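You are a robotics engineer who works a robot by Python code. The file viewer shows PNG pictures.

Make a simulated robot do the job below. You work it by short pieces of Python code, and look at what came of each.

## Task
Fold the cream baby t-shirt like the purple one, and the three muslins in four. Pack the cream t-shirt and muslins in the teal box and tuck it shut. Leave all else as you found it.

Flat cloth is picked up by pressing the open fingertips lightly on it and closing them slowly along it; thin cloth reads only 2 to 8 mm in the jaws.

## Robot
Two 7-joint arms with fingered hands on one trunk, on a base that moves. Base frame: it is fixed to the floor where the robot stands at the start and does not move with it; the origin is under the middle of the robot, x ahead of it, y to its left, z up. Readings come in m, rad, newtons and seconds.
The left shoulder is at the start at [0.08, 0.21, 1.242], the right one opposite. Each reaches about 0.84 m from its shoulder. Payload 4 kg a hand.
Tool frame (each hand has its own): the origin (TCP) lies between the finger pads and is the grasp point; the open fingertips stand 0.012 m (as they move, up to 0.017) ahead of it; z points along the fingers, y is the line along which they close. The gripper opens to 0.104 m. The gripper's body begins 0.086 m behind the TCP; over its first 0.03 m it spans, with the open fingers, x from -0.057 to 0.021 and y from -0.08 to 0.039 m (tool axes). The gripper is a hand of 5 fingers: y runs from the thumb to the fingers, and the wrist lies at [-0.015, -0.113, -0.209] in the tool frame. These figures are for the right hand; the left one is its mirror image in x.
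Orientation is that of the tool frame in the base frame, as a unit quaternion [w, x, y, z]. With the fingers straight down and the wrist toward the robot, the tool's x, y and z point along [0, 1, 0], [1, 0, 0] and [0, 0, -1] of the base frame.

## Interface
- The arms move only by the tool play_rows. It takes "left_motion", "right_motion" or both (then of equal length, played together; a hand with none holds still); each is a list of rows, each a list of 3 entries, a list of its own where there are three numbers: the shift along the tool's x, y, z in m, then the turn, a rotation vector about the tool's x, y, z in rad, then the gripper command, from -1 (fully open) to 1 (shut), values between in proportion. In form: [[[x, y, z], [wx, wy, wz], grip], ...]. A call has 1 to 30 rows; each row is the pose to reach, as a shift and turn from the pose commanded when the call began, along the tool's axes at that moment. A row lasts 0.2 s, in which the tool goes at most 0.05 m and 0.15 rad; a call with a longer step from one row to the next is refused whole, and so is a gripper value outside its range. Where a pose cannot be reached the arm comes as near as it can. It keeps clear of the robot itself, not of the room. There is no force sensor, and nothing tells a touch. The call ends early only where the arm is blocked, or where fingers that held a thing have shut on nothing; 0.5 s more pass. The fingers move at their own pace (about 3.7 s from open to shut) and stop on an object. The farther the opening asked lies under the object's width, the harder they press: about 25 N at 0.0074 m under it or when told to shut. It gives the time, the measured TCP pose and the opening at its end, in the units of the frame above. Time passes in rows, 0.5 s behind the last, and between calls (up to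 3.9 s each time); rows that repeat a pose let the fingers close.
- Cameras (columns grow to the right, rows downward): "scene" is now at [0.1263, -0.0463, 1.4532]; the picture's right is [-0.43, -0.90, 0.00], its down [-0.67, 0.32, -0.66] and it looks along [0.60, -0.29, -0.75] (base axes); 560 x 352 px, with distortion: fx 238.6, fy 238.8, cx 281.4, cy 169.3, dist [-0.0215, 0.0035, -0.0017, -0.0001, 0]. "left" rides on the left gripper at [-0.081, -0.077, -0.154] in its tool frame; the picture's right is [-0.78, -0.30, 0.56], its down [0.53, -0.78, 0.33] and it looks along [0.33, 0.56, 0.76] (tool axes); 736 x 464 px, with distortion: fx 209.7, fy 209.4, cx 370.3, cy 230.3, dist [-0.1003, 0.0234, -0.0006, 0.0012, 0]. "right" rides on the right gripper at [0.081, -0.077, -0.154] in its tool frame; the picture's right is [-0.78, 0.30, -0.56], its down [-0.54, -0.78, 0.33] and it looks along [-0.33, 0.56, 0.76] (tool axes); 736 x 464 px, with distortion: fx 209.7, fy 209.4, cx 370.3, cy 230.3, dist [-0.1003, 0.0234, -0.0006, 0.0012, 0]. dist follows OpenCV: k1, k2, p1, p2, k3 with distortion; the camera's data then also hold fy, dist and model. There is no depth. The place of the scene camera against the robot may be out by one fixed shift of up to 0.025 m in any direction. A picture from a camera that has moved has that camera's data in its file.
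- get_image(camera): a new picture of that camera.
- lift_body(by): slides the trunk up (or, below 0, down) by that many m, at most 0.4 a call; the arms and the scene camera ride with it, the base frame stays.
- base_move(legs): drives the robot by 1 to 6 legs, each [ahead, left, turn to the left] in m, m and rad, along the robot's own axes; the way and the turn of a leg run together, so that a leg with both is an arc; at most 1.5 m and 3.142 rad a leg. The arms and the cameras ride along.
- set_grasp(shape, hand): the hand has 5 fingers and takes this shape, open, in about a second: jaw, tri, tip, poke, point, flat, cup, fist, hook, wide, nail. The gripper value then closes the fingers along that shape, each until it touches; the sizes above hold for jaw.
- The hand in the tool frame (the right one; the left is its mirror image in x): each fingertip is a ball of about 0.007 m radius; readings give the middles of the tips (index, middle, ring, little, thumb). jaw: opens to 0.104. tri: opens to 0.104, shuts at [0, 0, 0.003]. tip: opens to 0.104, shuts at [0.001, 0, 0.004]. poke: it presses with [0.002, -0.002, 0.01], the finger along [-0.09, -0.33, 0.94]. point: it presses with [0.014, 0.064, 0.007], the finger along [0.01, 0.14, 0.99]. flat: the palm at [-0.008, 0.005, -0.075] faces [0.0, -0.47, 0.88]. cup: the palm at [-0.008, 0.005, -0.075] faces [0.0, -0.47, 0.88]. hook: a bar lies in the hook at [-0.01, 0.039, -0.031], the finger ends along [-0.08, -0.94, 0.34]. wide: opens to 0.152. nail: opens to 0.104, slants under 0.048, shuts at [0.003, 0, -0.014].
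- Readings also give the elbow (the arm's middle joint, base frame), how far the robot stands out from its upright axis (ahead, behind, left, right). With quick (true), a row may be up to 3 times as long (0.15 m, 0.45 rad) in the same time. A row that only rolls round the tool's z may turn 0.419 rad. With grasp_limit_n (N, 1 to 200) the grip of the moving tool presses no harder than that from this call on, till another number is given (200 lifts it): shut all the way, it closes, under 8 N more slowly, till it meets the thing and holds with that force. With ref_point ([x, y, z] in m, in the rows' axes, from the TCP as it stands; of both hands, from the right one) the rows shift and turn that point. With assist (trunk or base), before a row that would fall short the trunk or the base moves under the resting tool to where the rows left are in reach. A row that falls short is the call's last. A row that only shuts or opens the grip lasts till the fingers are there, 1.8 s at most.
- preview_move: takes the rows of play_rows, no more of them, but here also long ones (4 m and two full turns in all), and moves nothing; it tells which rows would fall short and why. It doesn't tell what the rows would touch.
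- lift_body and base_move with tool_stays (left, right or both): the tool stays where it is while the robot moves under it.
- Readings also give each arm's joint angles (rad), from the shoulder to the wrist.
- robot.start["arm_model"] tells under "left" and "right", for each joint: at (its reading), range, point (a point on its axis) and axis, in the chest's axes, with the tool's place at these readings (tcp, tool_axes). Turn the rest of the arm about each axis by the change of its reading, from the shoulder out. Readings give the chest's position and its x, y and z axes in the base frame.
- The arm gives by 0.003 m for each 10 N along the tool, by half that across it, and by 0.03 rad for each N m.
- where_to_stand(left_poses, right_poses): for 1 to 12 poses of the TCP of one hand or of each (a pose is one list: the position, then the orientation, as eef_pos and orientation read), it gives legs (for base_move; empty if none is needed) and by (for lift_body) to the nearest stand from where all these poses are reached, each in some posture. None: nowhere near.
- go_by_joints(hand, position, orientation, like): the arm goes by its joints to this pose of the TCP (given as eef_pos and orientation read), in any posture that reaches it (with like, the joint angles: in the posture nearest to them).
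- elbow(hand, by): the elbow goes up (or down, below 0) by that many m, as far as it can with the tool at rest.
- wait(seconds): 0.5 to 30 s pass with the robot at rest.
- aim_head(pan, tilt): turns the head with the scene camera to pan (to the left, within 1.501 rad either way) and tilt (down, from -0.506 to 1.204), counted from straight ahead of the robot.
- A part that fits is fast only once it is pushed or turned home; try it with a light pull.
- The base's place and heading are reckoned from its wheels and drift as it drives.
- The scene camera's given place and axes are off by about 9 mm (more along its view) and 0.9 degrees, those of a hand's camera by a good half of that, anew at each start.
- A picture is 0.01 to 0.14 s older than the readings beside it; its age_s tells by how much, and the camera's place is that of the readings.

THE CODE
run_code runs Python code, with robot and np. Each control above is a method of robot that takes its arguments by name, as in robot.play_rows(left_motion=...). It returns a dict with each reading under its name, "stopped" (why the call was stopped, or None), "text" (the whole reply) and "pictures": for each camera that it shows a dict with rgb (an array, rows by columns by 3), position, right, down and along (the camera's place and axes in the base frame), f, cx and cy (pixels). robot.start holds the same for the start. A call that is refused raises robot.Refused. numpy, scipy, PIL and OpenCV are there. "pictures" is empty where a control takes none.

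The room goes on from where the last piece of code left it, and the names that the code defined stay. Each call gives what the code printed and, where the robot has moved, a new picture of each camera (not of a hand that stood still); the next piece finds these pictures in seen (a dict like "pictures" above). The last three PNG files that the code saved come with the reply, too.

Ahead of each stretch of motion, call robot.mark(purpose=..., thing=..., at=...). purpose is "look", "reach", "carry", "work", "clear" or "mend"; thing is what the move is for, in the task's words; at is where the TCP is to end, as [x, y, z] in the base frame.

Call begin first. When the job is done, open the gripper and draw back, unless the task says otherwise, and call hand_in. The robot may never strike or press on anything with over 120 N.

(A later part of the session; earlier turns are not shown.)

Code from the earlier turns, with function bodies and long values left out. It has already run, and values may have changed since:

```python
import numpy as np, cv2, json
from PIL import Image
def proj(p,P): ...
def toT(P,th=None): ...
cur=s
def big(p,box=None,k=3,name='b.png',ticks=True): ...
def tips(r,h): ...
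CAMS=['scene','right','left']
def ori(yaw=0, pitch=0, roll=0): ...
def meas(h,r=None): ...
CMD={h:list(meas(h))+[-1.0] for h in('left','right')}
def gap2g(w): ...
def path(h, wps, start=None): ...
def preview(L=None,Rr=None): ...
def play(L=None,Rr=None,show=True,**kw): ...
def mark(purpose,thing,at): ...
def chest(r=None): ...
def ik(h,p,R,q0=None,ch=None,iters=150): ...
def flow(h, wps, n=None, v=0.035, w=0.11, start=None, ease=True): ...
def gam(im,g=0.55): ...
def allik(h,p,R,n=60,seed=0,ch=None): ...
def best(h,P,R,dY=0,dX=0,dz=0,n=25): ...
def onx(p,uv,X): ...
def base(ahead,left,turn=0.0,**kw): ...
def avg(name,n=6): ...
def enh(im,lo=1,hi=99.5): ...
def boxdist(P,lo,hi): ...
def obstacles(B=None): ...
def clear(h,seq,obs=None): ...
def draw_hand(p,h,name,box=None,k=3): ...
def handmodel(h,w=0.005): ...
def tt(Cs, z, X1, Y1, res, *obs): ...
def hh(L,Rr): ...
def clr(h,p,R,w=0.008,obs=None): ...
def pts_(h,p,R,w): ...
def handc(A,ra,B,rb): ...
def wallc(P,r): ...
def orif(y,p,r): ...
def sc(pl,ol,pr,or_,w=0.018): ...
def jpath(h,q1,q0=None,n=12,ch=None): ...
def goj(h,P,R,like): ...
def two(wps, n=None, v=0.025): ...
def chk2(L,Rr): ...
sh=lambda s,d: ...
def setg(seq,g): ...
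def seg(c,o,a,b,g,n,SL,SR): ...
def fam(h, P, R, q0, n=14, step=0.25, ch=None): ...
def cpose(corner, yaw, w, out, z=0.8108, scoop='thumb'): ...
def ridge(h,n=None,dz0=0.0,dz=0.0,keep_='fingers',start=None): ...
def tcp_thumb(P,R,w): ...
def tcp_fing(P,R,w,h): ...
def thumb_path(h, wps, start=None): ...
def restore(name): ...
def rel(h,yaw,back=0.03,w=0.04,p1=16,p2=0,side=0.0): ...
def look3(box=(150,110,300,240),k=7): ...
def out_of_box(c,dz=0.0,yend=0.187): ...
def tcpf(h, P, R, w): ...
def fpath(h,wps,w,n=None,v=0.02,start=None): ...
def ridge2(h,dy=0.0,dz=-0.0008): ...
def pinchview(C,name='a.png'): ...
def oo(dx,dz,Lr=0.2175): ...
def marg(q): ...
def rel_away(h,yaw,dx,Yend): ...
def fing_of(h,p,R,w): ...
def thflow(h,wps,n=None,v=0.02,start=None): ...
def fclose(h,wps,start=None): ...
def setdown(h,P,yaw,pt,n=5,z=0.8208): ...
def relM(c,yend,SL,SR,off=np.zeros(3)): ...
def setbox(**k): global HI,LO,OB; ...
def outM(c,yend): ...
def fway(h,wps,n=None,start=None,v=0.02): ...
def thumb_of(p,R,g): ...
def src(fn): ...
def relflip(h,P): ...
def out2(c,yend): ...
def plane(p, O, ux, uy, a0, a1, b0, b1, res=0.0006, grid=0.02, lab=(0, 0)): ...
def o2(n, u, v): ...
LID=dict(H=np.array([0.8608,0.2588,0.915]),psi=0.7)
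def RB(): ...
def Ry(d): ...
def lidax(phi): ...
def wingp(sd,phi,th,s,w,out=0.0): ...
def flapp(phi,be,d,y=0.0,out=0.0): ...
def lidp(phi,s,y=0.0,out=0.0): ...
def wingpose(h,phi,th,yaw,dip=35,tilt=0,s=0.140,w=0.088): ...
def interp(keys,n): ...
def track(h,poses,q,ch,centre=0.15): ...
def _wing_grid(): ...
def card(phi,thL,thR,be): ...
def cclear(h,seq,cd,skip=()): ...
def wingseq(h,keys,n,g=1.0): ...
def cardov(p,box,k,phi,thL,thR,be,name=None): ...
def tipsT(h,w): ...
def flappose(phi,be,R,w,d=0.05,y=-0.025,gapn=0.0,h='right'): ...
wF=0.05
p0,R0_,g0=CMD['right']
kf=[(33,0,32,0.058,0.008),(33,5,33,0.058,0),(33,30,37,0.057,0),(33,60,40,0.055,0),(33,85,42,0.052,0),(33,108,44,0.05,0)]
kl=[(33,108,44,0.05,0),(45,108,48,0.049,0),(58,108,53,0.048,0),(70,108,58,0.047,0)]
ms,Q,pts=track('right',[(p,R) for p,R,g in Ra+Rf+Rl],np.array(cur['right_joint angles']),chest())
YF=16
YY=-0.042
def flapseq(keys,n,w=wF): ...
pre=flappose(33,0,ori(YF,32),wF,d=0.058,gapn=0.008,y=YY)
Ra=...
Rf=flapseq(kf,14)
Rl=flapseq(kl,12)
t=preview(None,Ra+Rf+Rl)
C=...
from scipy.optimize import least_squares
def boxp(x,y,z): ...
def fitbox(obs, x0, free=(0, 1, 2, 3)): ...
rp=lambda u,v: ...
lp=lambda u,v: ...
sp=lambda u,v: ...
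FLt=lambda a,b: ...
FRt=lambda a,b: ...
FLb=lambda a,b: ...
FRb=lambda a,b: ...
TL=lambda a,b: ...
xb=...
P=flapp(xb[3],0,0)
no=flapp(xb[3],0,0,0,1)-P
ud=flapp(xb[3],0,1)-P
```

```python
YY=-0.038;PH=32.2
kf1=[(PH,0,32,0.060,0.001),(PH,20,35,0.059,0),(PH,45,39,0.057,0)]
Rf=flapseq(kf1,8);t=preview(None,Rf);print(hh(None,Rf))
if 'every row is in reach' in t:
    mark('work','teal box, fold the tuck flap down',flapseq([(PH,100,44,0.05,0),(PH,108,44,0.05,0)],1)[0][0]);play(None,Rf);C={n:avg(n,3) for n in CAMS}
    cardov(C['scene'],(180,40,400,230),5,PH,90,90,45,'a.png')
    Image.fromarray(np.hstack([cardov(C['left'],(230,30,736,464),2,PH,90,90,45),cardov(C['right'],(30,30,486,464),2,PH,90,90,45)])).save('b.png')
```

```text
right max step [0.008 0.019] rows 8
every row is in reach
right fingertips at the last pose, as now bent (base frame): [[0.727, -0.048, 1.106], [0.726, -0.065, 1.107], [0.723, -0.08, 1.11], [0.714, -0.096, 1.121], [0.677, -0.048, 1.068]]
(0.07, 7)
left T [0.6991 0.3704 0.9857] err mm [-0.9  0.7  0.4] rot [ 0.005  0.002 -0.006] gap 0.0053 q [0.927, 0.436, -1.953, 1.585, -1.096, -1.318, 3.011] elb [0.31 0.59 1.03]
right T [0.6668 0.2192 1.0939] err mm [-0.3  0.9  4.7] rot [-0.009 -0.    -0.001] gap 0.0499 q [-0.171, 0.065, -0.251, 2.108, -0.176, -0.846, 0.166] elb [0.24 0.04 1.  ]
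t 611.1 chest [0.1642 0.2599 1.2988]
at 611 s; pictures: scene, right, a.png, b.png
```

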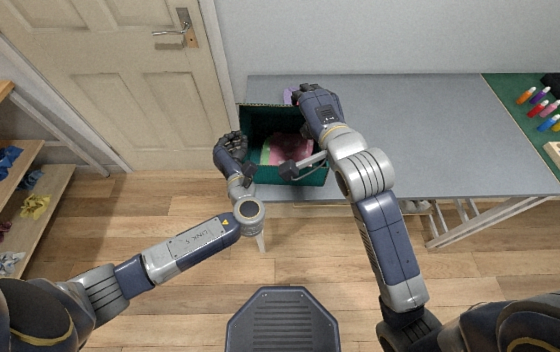

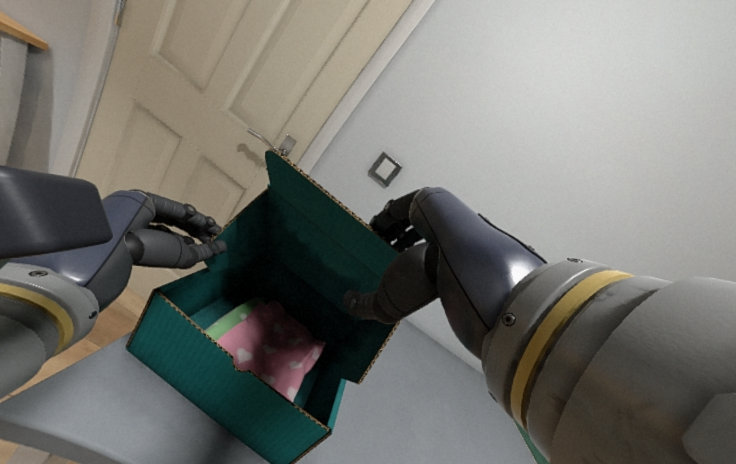

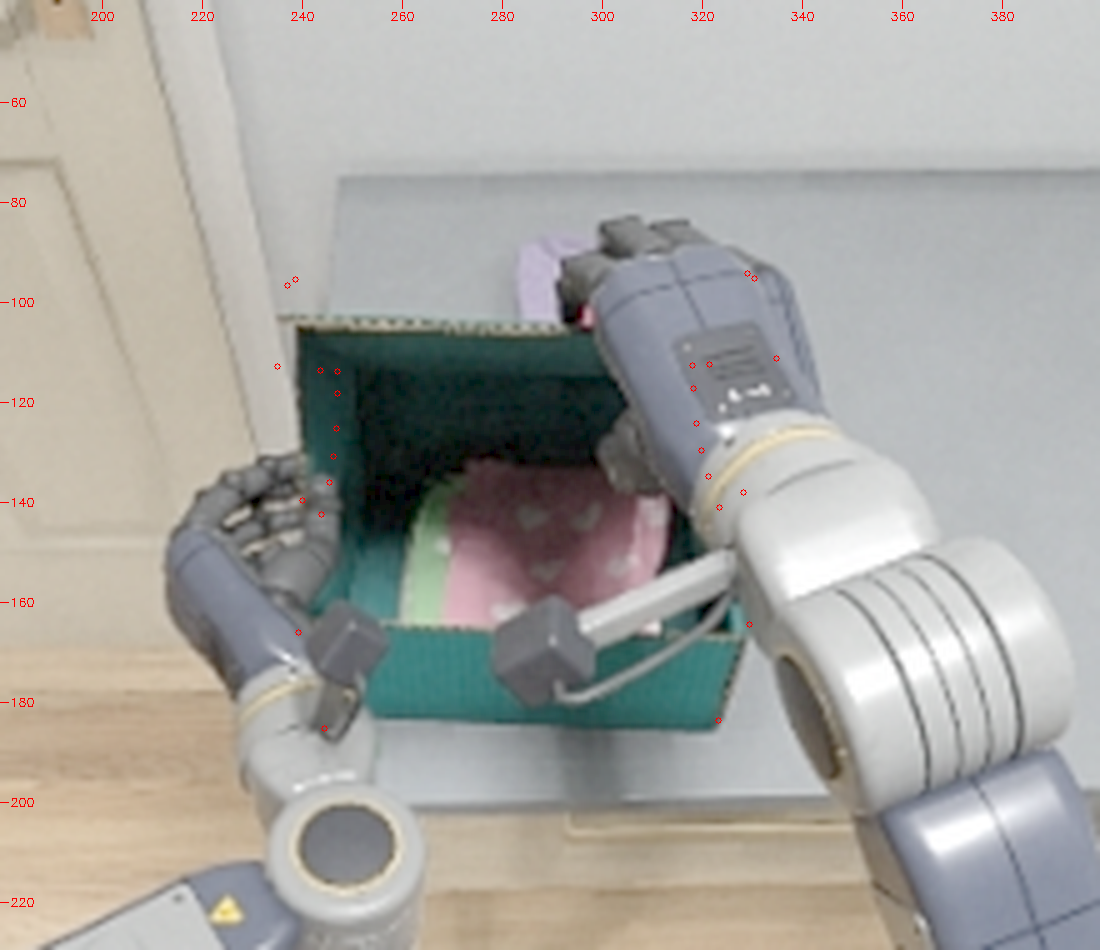

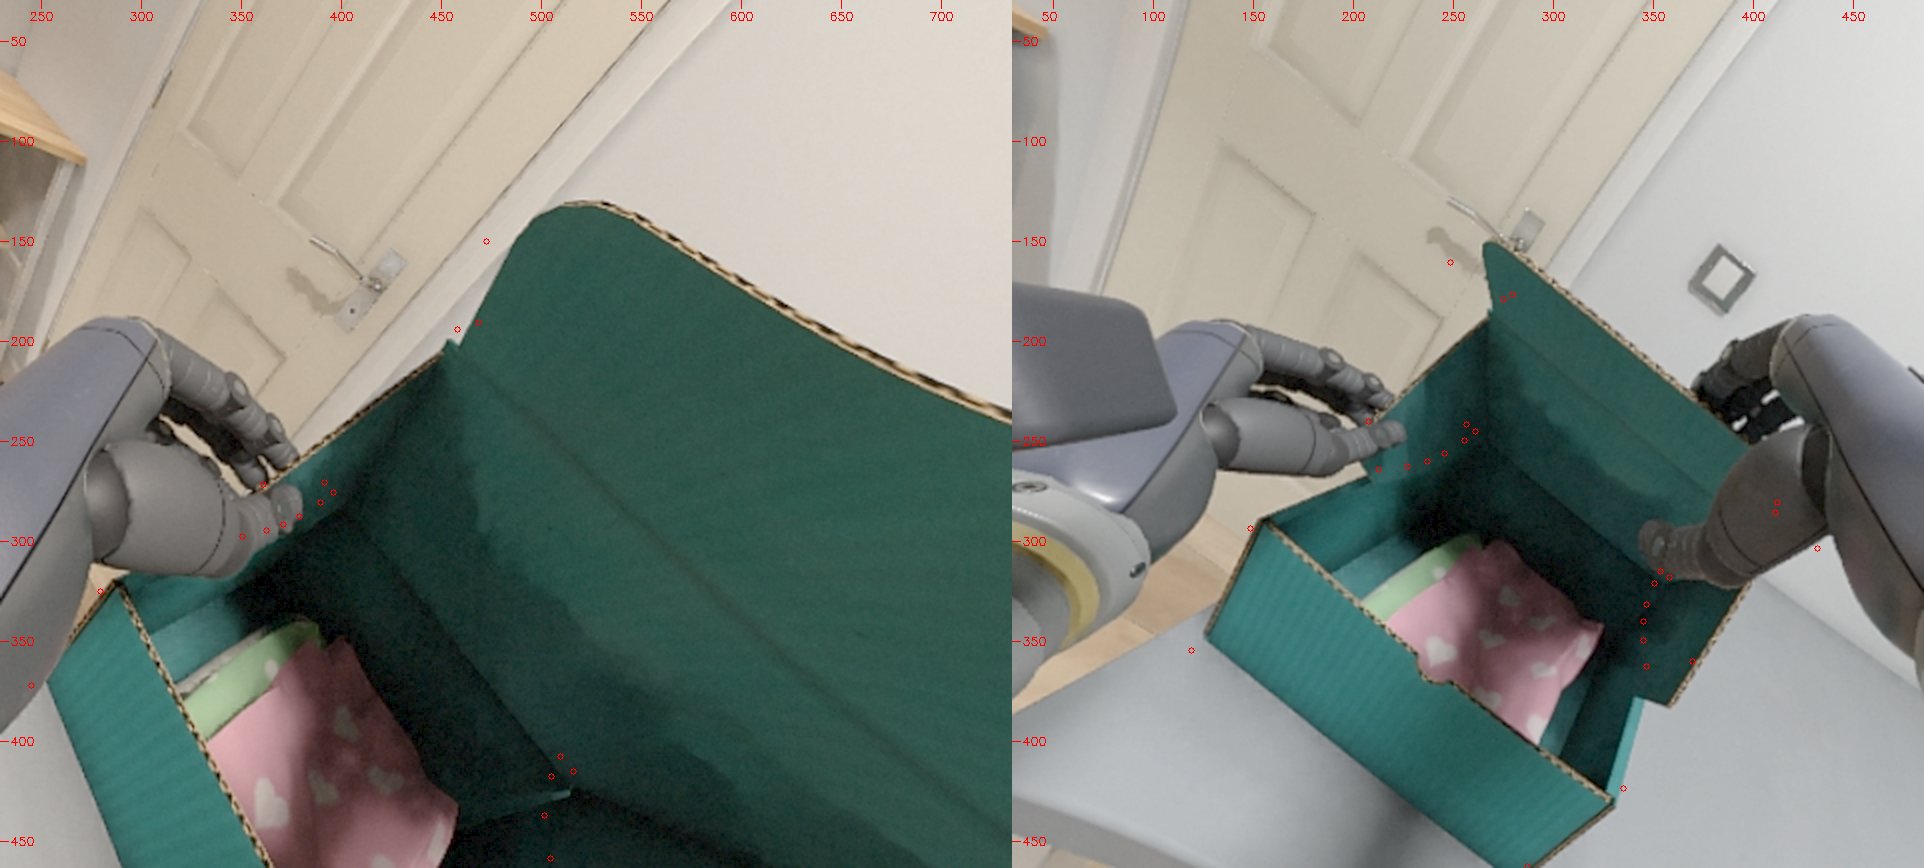

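```python
rp=lambda u,v:(C['right'],(30+(u-1012)/2-0.5,30+v/2-0.5));lp=lambda u,v:(C['left'],(230+u/2-0.5,30+v/2-0.5))
obs=[(rp(1264,517),FLt),(rp(1615,803),FRt),(rp(1205,635),FLb),(rp(1489,311),TL),(lp(448,341),TL),(lp(114,579),FLt),(lp(47,680),FLb),(sp(742,638),FRt),(sp(715,730),FRb),(lp(572,790),lambda a,b:boxp(-0.002,-0.1195,0)),(rp(1671,707),lambda a,b:wingp(-1,a,88,0.156,0.103))]
xb=fitbox(obs,[0.854,0.255,-1,38,0])
for be in(5,10,15,20):
    P=np.array([flapp(xb[3],be,0.078,y) for y in(0.09,0.05,0)]);print(be,[(np.array(q)-[230,30])*2+1 for q in proj(C['left'],P)])
print('left tips in wing coords (s,w,out)',[(round(float((t_-wingp(1,xb[3],90,0,0))@(wingp(1,xb[3],90,1,0)-wingp(1,xb[3],90,0,0))),4),round(float((t_-wingp(1,xb[3],90,0,0))@(wingp(1,xb[3],90,0,1)-wingp(1,xb[3],90,0,0))),4),round(float((t_-wingp(1,xb[3],90,0,0))@RB()[:,1]),4)) for t_ in toT(tips(cur,'left'))])
print(cur['right_fingertips'])
```

```text
[ 0.8554  0.2441 -2.9859 38.8482  0.    ] [[-0.8, 1.4], [0.3, 0.6], [1.4, 0.0], [-0.1, -0.6], [-0.9, 0.2], [-0.1, 1.1], [-1.0, -3.4], [1.0, 0.1], [0.6, 0.0], [1.5, -0.6], [0.7, -0.5]]
5 [array([638.6379, 214.8365]), array([819.3764, 323.4314]), array([1618.086,  595.346])]
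10 [array([623.5076, 225.6969]), array([803.9075, 339.9037]), array([1594.0769,  635.7236])]
15 [array([606.0952, 239.1393]), array([784.8038, 358.8452]), array([1537.7341,  673.9025])]
20 [array([586.6342, 255.0257]), array([762.5391, 379.8863]), array([1454.7298,  707.1617])]
left tips in wing coords (s,w,out) [(0.1567, 0.0735, 0.0083), (0.147, 0.0853, 0.0132), (0.1393, 0.1022, 0.0104), (0.1392, 0.1194, 0.019), (0.1552, 0.0837, -0.0073)]
[[0.0055, 0.0322, 0.0037], [-0.0104, 0.0321, 0.0035], [-0.0272, 0.0335, 0.001], [-0.0433, 0.0343, -0.0116], [0.0003, -0.0324, 0.0034]]
at 611 s; pictures: none, as the robot has not moved
```

```python
PH=xb[3]
P=flapp(PH,5,0);no=flapp(PH,5,0,0,1)-P;ud=flapp(PH,5,1)-P;print([(round(float((t_-P)@no),4),round(float((t_-P)@ud),4),round(float((t_-P)@RB()[:,1]),4)) for t_ in toT(tips(cur,'right'))])
def wallpts():
    out=[]
    for y in np.linspace(-0.1285,0.1285,60):
        for z in(0.0,-0.01,-0.02,-0.04,-0.06): out.append(boxp(-0.203,y,z))
    for x in np.linspace(-0.203,0,50):
        for y in(-0.127,-0.121,0.121,0.127):
            for z in(0.0,-0.01,-0.02,-0.04): out.append(boxp(x,y,z))
    return np.array(out)
def sweep(ps,phi,bes=(40,60,80,95,108,118)): return [cclear('left',[ps],{'f':card(phi,90,90,b)['flap']}).get('f',(9,))[0] for b in bes]
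print('now',sweep(CMD['left'],PH),cclear('left',[CMD['left']],{'w':wallpts()}))
for s_,w_ in((0.14,0.08),(0.135,0.078)):
  for yaw in(70,80):
    for tilt in(12,23):
        P,R=wingpose('left',PH,89,yaw,35,tilt,s=s_,w=w_);ps=(P,R,0.95);q,e,pts=ik('left',P,R)
        print(s_,w_,yaw,tilt,P.round(3),sweep(ps,PH),cclear('left',[ps],{'w':wallpts()}),round(e,4),q.round(2))
for yf,yy in((16,-0.03),(30,0.0),(45,0.02),(55,0.04),(65,0.05)):
    s=''
    for be,pt in((5,39),(45,42),(80,45),(112,48)):
        ps=flappose(PH,be,ori(yf,pt),0.045,d=0.06,y=yy);q,e,pts=ik('right',ps[0],ps[1]);s+=' | %s %s %s'%(hh(None,[ps])[0],marg(q) if e<1e-3 else 'X',cclear('right',[ps],{'f':card(PH,90,90,be)['flap']})['f'][0])
    print(yf,yy,s)
```

```text
[(0.0011, 0.0549, -0.0206), (0.0047, 0.0516, -0.0357), (0.0103, 0.0502, -0.0517), (0.0161, 0.0588, -0.0694), (-0.0601, 0.0571, -0.0419)]
now [9, 9, 0.033, 0.021, 0.013, 0.006] {'w': (0.026, 0)}
0.14 0.08 70 12 [0.709 0.371 0.975] [9, 9, 0.029, 0.02, 0.016, 0.015] {'w': (0.021, 0)} 0.0 [ 0.9   0.44 -1.82  1.65 -0.86 -1.25  2.77]
0.14 0.08 70 23 [0.709 0.371 0.975] [9, 9, 9, 0.029, 0.022, 0.017] {'w': (0.017, 0)} 0.0 [ 1.09  0.26 -1.9   1.53 -1.27 -1.08  2.98]
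0.14 0.08 80 12 [0.709 0.371 0.975] [9, 9, 0.027, 0.018, 0.014, 0.014] {'w': (0.018, 0)} 0.0 [ 0.61  0.33 -1.51  1.57 -0.93 -1.4   2.79]
0.14 0.08 80 23 [0.709 0.371 0.974] [9, 9, 0.039, 0.027, 0.019, 0.017] {'w': (0.013, 0)} 0.0001 [ 0.52  0.1  -1.23  1.46 -1.37 -1.15  2.98]
0.135 0.078 70 12 [0.714 0.371 0.972] [9, 9, 0.029, 0.02, 0.016, 0.016] {'w': (0.018, 0)} 0.0 [ 0.87  0.43 -1.79  1.63 -0.86 -1.24  2.77]
0.135 0.078 70 23 [0.714 0.371 0.972] [9, 9, 9, 0.03, 0.023, 0.019] {'w': (0.015, 0)} 0.0 [ 1.07  0.24 -1.84  1.51 -1.3  -1.04  2.98]
0.135 0.078 80 12 [0.714 0.37  0.972] [9, 9, 0.027, 0.019, 0.014, 0.014] {'w': (0.015, 0)} 0.0 [ 0.58  0.35 -1.49  1.55 -0.92 -1.39  2.8 ]
0.135 0.078 80 23 [0.713 0.37  0.972] [9, 9, 9, 0.028, 0.021, 0.018] {'w': (0.011, 0)} 0.0001 [ 0.16  0.07 -0.82  1.44 -1.41 -1.1   2.98]
16 -0.03  | 0.078 0.46 0.0 | 0.066 0.46 -0.0 | 0.035 0.57 0.0 | 0.01 0.72 0.0
30 0.0  | 0.092 0.51 0.0 | 0.081 0.5 -0.0 | 0.052 0.61 -0.0 | 0.032 0.75 0.0
45 0.02  | 0.113 0.64 -0.0 | 0.09 0.61 -0.0 | 0.075 0.71 -0.0 | 0.062 0.84 -0.0
55 0.04  | 0.115 0.76 0.0 | 0.088 0.72 -0.0 | 0.064 0.81 -0.0 | 0.048 0.95 -0.003
65 0.05  | 0.12 0.77 -0.005 | 0.086 0.84 -0.0 | 0.06 0.9 -0.0 | 0.043 0.93 -0.005
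at 611 s; pictures: none, as the robot has not moved
```

```python
C={n:avg(n,6) for n in CAMS}
cardov(C['right'],(100,130,440,464),3.6,PH,90,88,5,'a.png');cardov(C['scene'],(215,75,355,200),9,PH,90,88,5,'b.png');cardov(C['left'],(230,110,736,464),3,PH,90,88,5,'c.png');
```

```text
at 611 s; pictures: a.png, b.png, c.png
```

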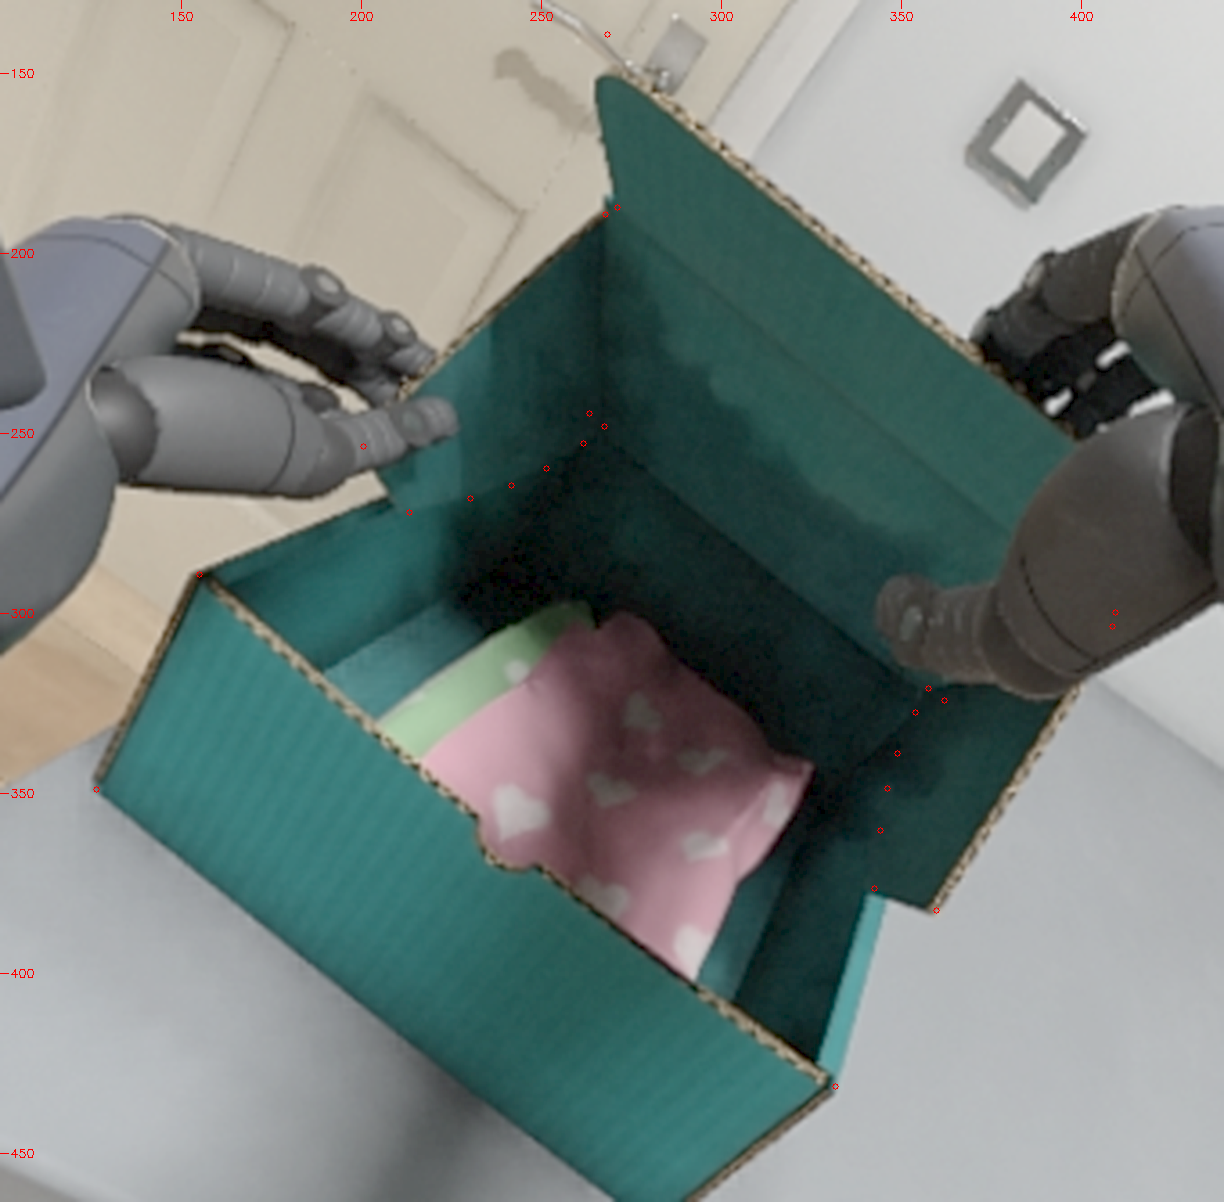

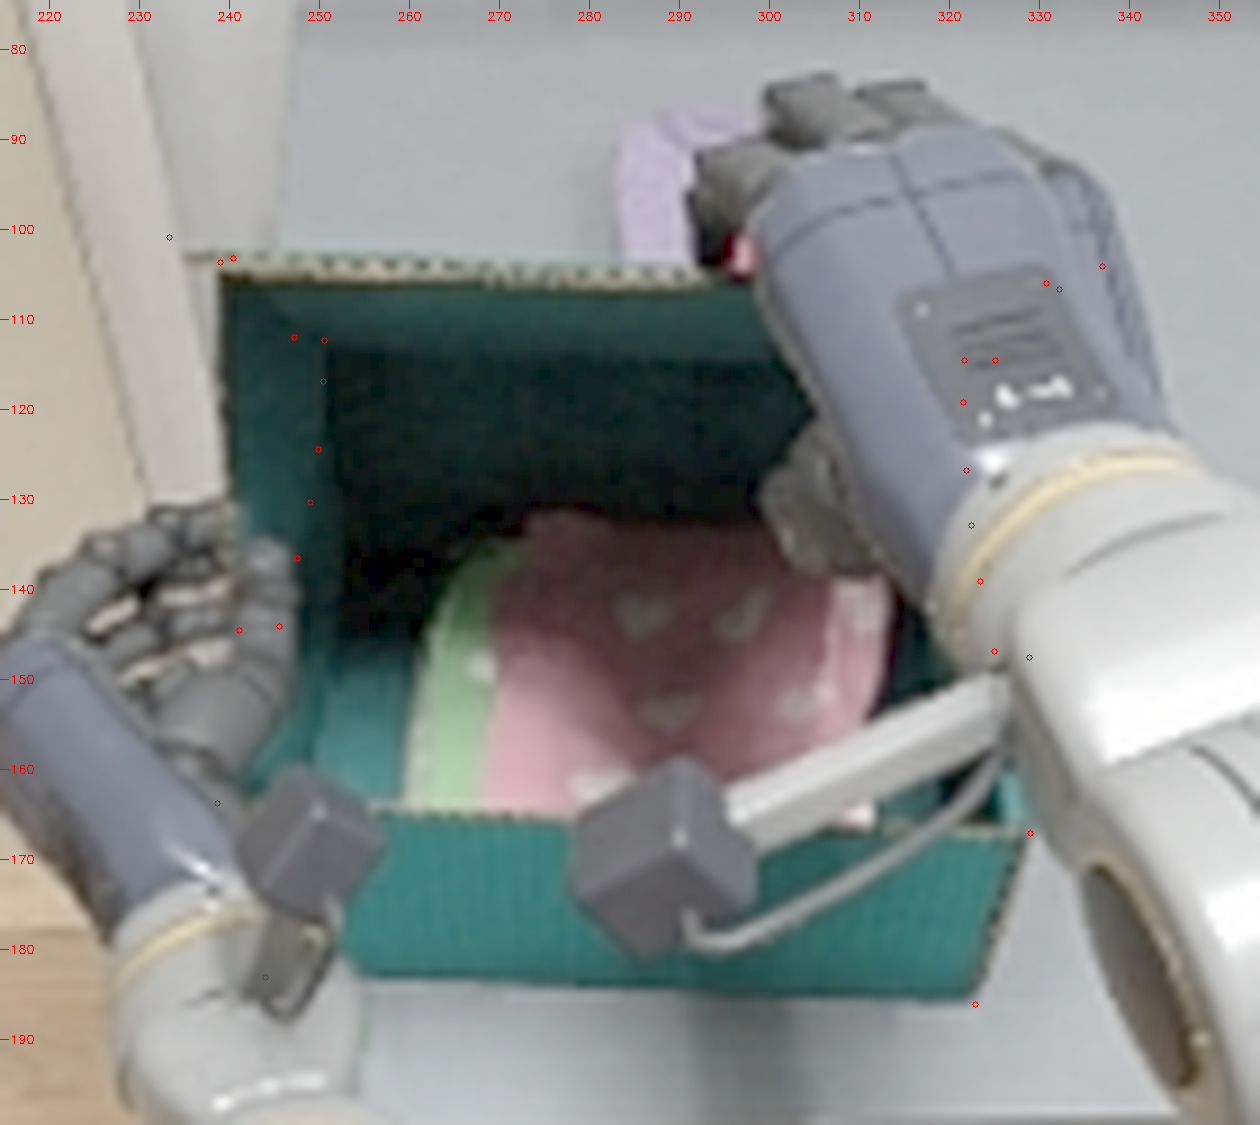

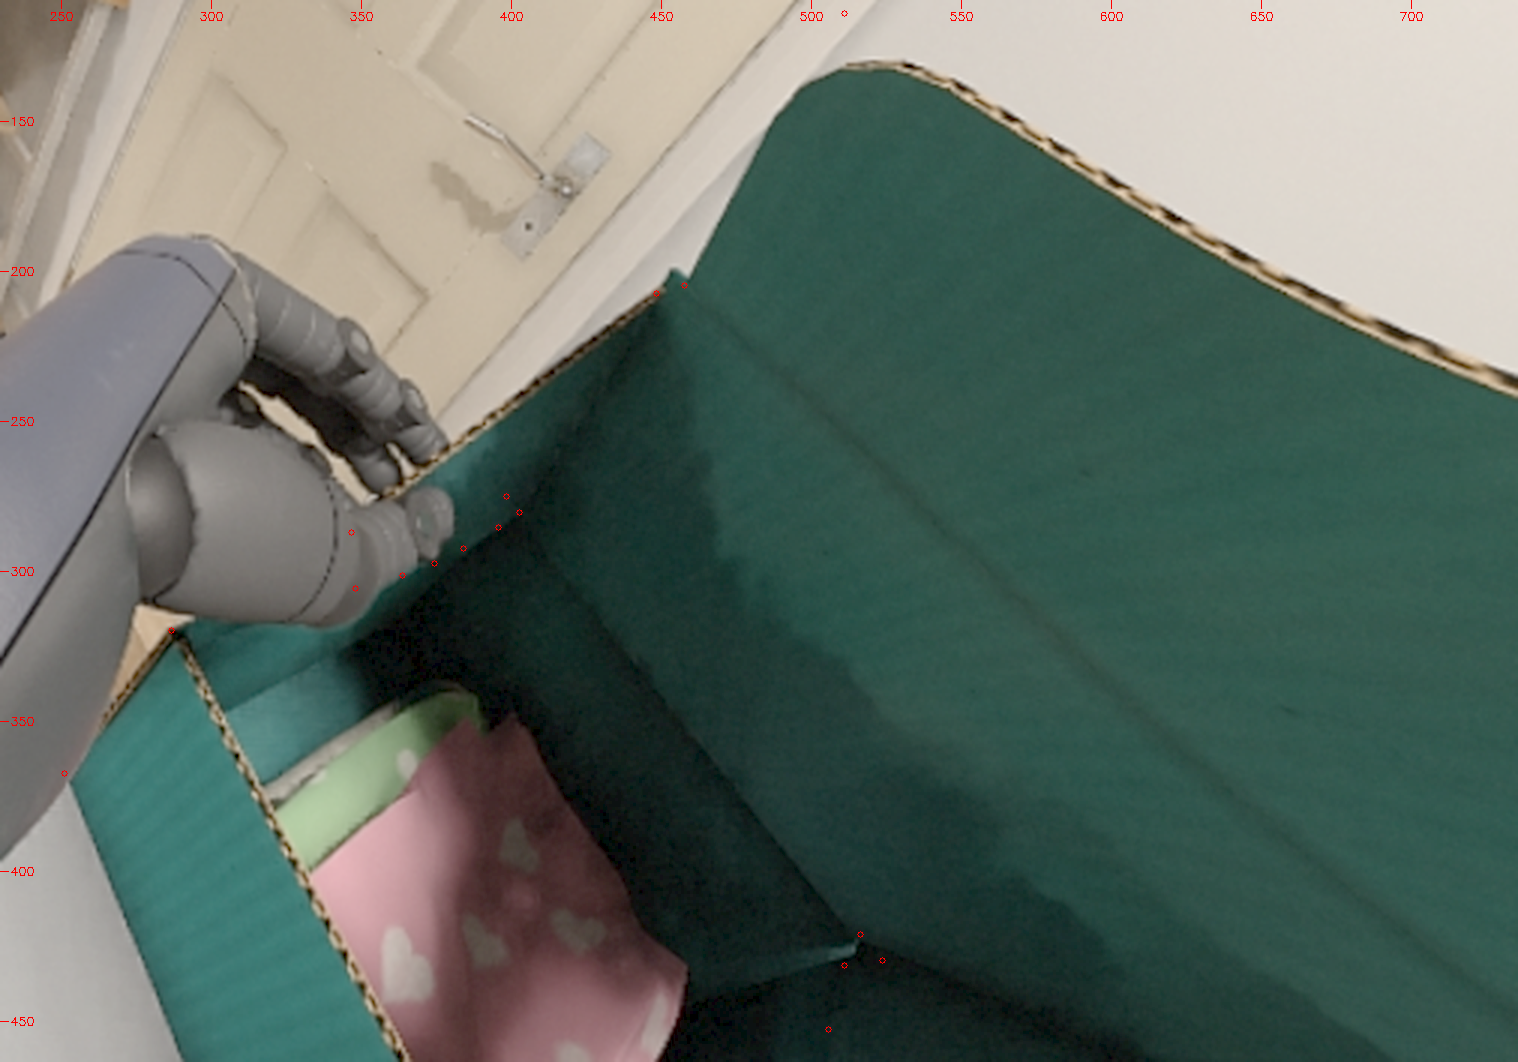

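```python
wF=0.05
def flapseq2(keys,n,w=None,ease=True):
    # keys: phi, beta, yaw, pitch, d, y, gap
    w=w or wF;K=np.array(keys,float);u=np.arange(1,n+1)/n
    if ease: u=0.55*u+0.45*(3*u*u-2*u**3)
    fp=lambda k:flappose(k[0],k[1],ori(k[2],k[3]),w,d=k[4],y=k[5],gapn=k[6])
    t=np.concatenate([[0],np.cumsum(np.maximum(np.linalg.norm(np.diff([fp(k)[0] for k in K],axis=0),axis=1),1e-4))])
    return [fp([np.interp(x*t[-1],t,K[:,j]) for j in range(K.shape[1])]) for x in u]
k0=(PH,13,16,39,0.052,-0.036,0);print(((flapseq2([k0,k0],1)[0][0]-CMD['right'][0])*1000).round(1),((flapseq2([k0,k0],1)[0][0]-meas('right')[0])*1000).round(1))
kA=[(PH,14,16,39,0.051,-0.036,0),(PH,12,34,39,0.054,0.0,0),(PH,14,48,39,0.056,0.03,0),(PH,28,50,41,0.057,0.035,0),(PH,48,50,43,0.058,0.035,0)]
Rf=flapseq2(kA,15);Lh=[tuple(CMD['left'])]*len(Rf);t=preview(Lh,Rf);print(hh(Lh,Rf))
for k in kA: ps=flapseq2([k,k],1)[0];P=flapp(k[0],k[1],0);no=flapp(k[0],k[1],0,0,1)-P;ud=flapp(k[0],k[1],1)-P;print([(round(float((t_-P)@no),4),round(float((t_-P)@ud),4)) for t_ in ps[0]+tipsT('right',wF)@ps[1].T],cclear('right',[ps],card(k[0],90,88,k[1])))
```

```text
[-2.2  1.1  6.3] [-1.9  0.3  1.6]
left max step [0 0] rows 15
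right max step [0.008 0.08 ] rows 15
every row is in reach
left fingertips at the last pose, as now bent (base frame): [[0.797, 0.079, 0.992], [0.797, 0.086, 0.976], [0.789, 0.088, 0.959], [0.78, 0.101, 0.948], [0.785, 0.069, 0.983]]
right fingertips at the last pose, as now bent (base frame): [[0.725, 0.027, 1.084], [0.733, 0.012, 1.084], [0.739, -0.003, 1.087], [0.74, -0.021, 1.097], [0.685, -0.001, 1.04]]
(0.077, 0)
[(0.0085, 0.0559), (0.0117, 0.051), (0.017, 0.0502)] {'flap': (0.0, 0)}
[(0.0085, 0.0624), (0.0148, 0.054), (0.0233, 0.0495)] {'flap': (-0.0, 0)}
[(0.0085, 0.0669), (0.0163, 0.056), (0.0266, 0.0486)] {'flap': (-0.0, 0)}
[(0.0085, 0.0698), (0.0136, 0.057), (0.0218, 0.047)] {'flap': (-0.0, 0)}
[(0.0085, 0.0718), (0.0089, 0.058), (0.0132, 0.0458)] {'lid': (0.037, 0), 'flap': (0.0, 0)}
at 611 s; pictures: scene
```

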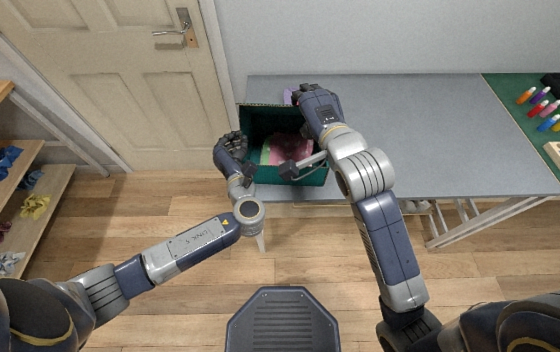

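```python
kA=[(PH,19,16,39,0.049,-0.036,0),(PH,16,34,39,0.050,0.0,0),(PH,17,48,39,0.051,0.03,0),(PH,30,50,41,0.052,0.035,0),(PH,48,50,43,0.052,0.035,0)]
Rf=flapseq2(kA,15);Lh=[tuple(CMD['left'])]*len(Rf);print((Rf[0][0]-CMD['right'][0]).round(4))
play(Lh,Rf,grasp_limit_n=9);C={n:avg(n,4) for n in CAMS}
cardov(C['right'],(100,100,440,464),3.4,PH,90,88,48,'a.png');cardov(C['scene'],(215,75,355,200),7,PH,90,88,48,'b.png');cardov(C['left'],(230,60,736,464),2.6,PH,90,88,48,'c.png');
```

```text
[-0.0036  0.0048  0.0012]
left T [0.6993 0.3709 0.9843] err mm [-0.7  1.2 -1. ] rot [ 0.005 -0.001 -0.005] gap 0.0006 q [0.927, 0.436, -1.953, 1.578, -1.101, -1.318, 3.018] elb [0.31 0.59 1.03]
right T [0.6552 0.2738 1.0723] err mm [ 0.2 -1.5  8.3] rot [-0.02  -0.009  0.007] gap 0.0496 q [0.026, 0.12, -0.195, 1.892, 0.958, -0.892, -0.829] elb [0.26 0.04 1.  ]
t 614.6 chest [0.1641 0.2598 1.2988]
at 615 s; pictures: scene, right, left, a.png, b.png, c.png
```

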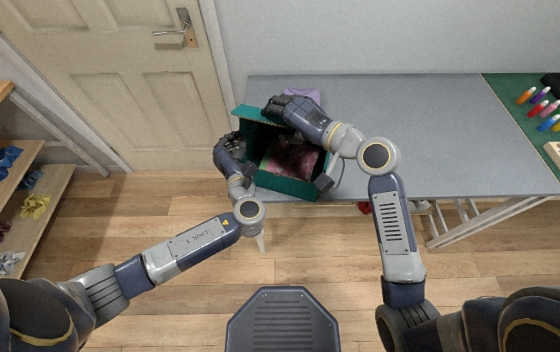

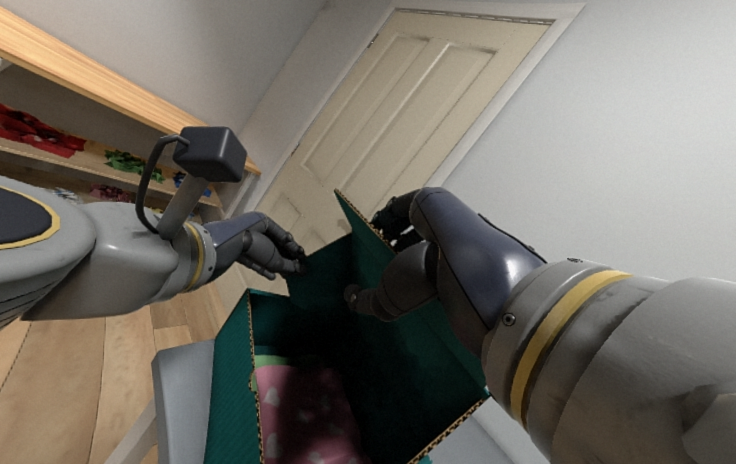

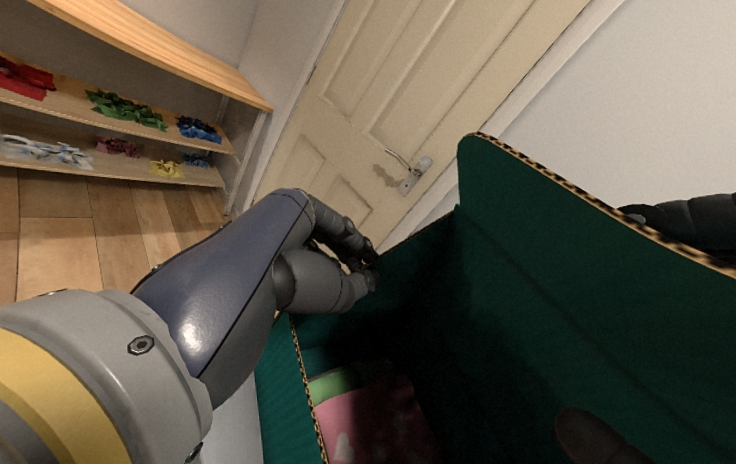

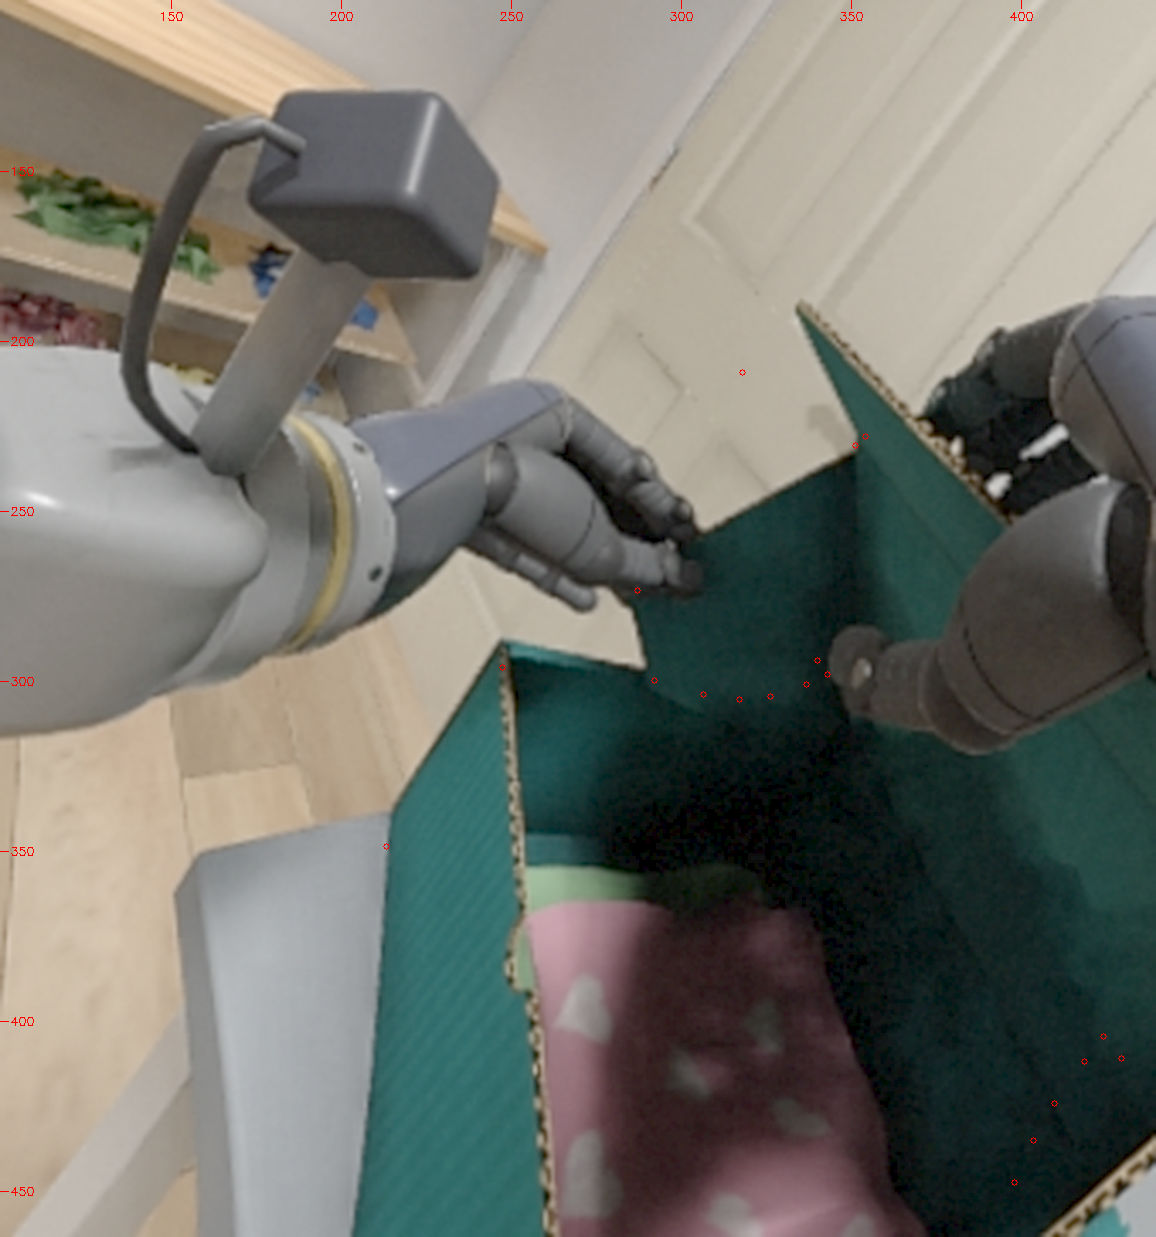

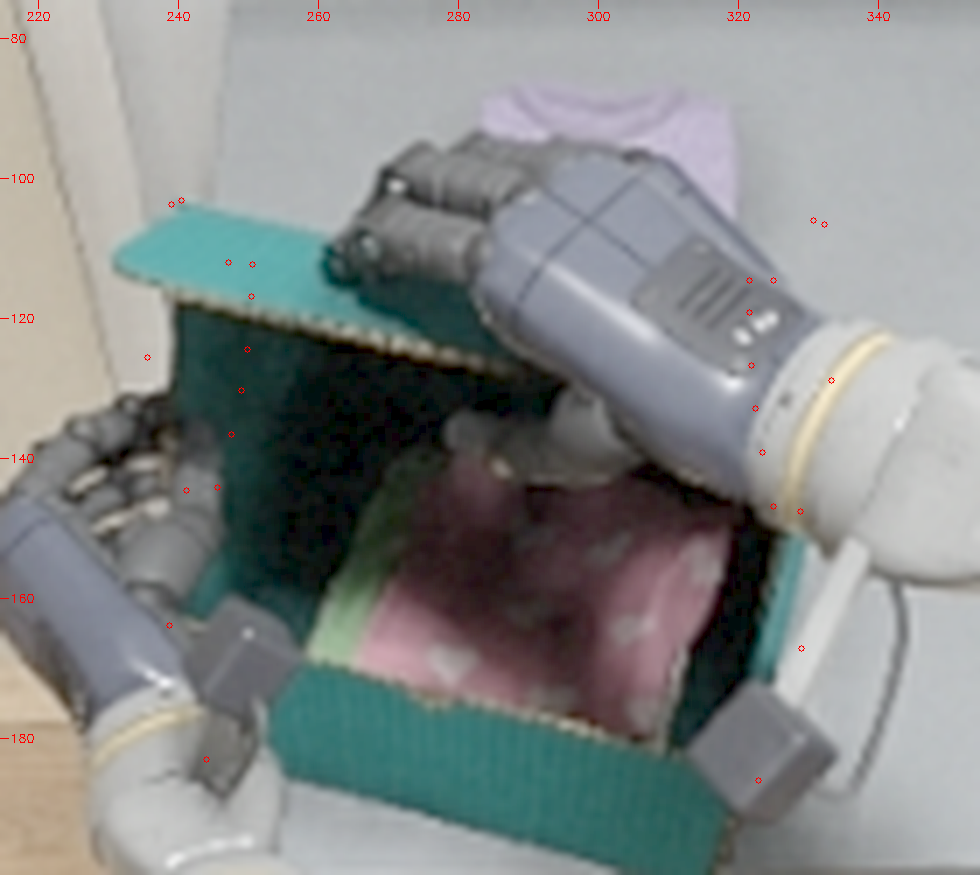

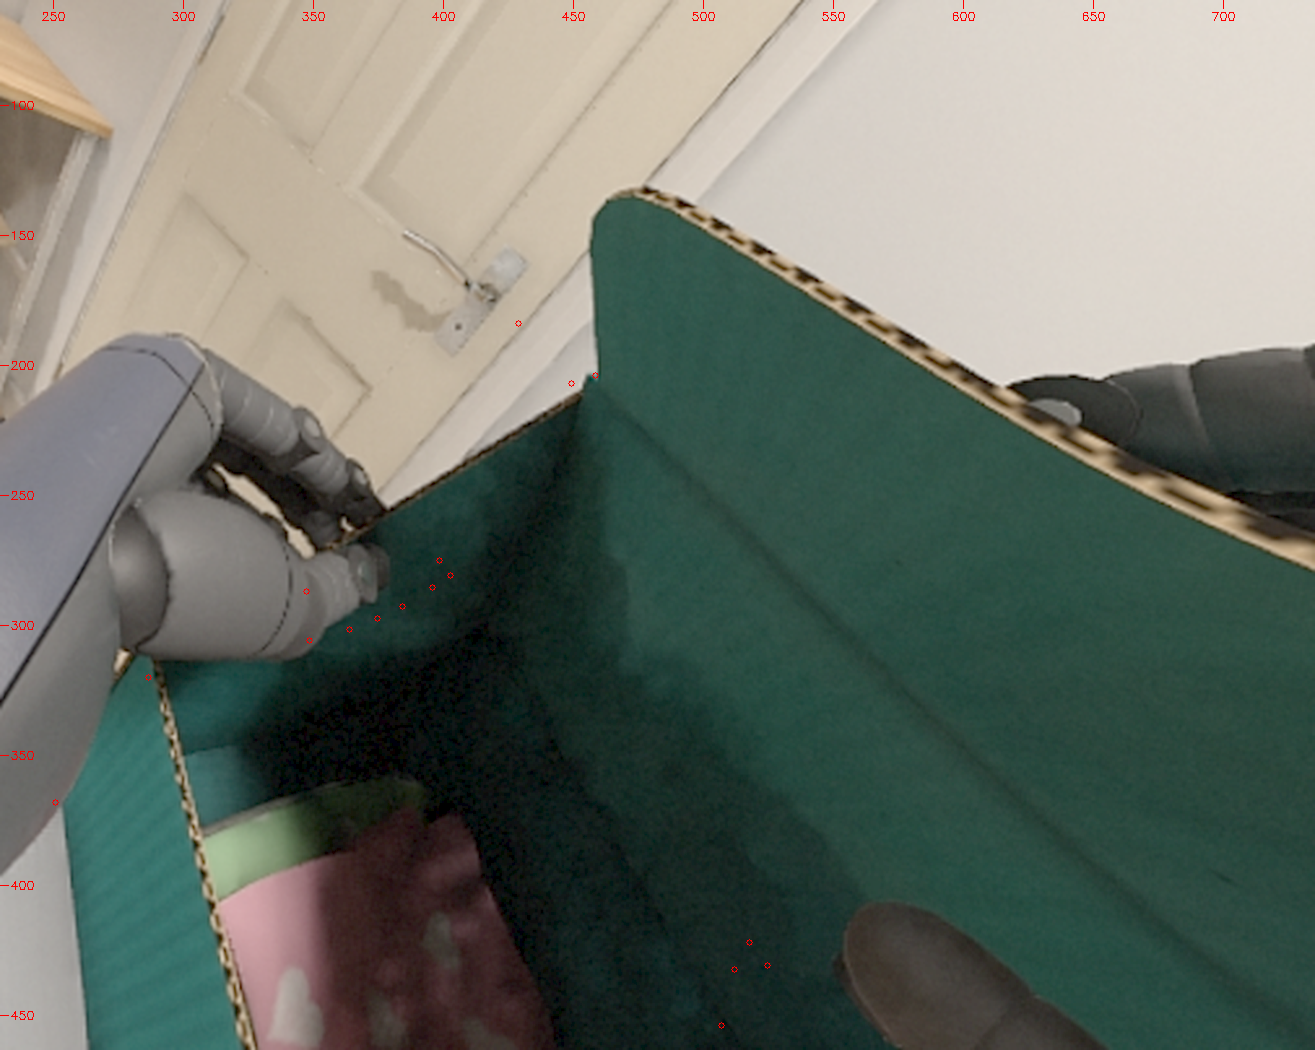

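```python
C={n:avg(n,6) for n in CAMS}
big(C['scene'],(215,75,375,215),8,'b.png');Image.fromarray(gam(big(C['right'],(130,170,520,464),3.4,None))).save('a.png');print(cur['left_fingertips'],cur['right_fingertips'])
```

```text
[[-0.0049, 0.0097, 0.0036], [0.0106, 0.0086, 0.0039], [0.0266, 0.0051, 0.0002], [0.0427, 0.0068, -0.0124], [0.001, -0.0039, 0.0032]] [[0.0051, 0.0402, 0.0033], [-0.0117, 0.033, 0.0044], [-0.027, 0.0288, 0.0015], [-0.0433, 0.0315, -0.0118], [0.0016, -0.0258, 0.0022]]
at 615 s; pictures: b.png, a.png
```

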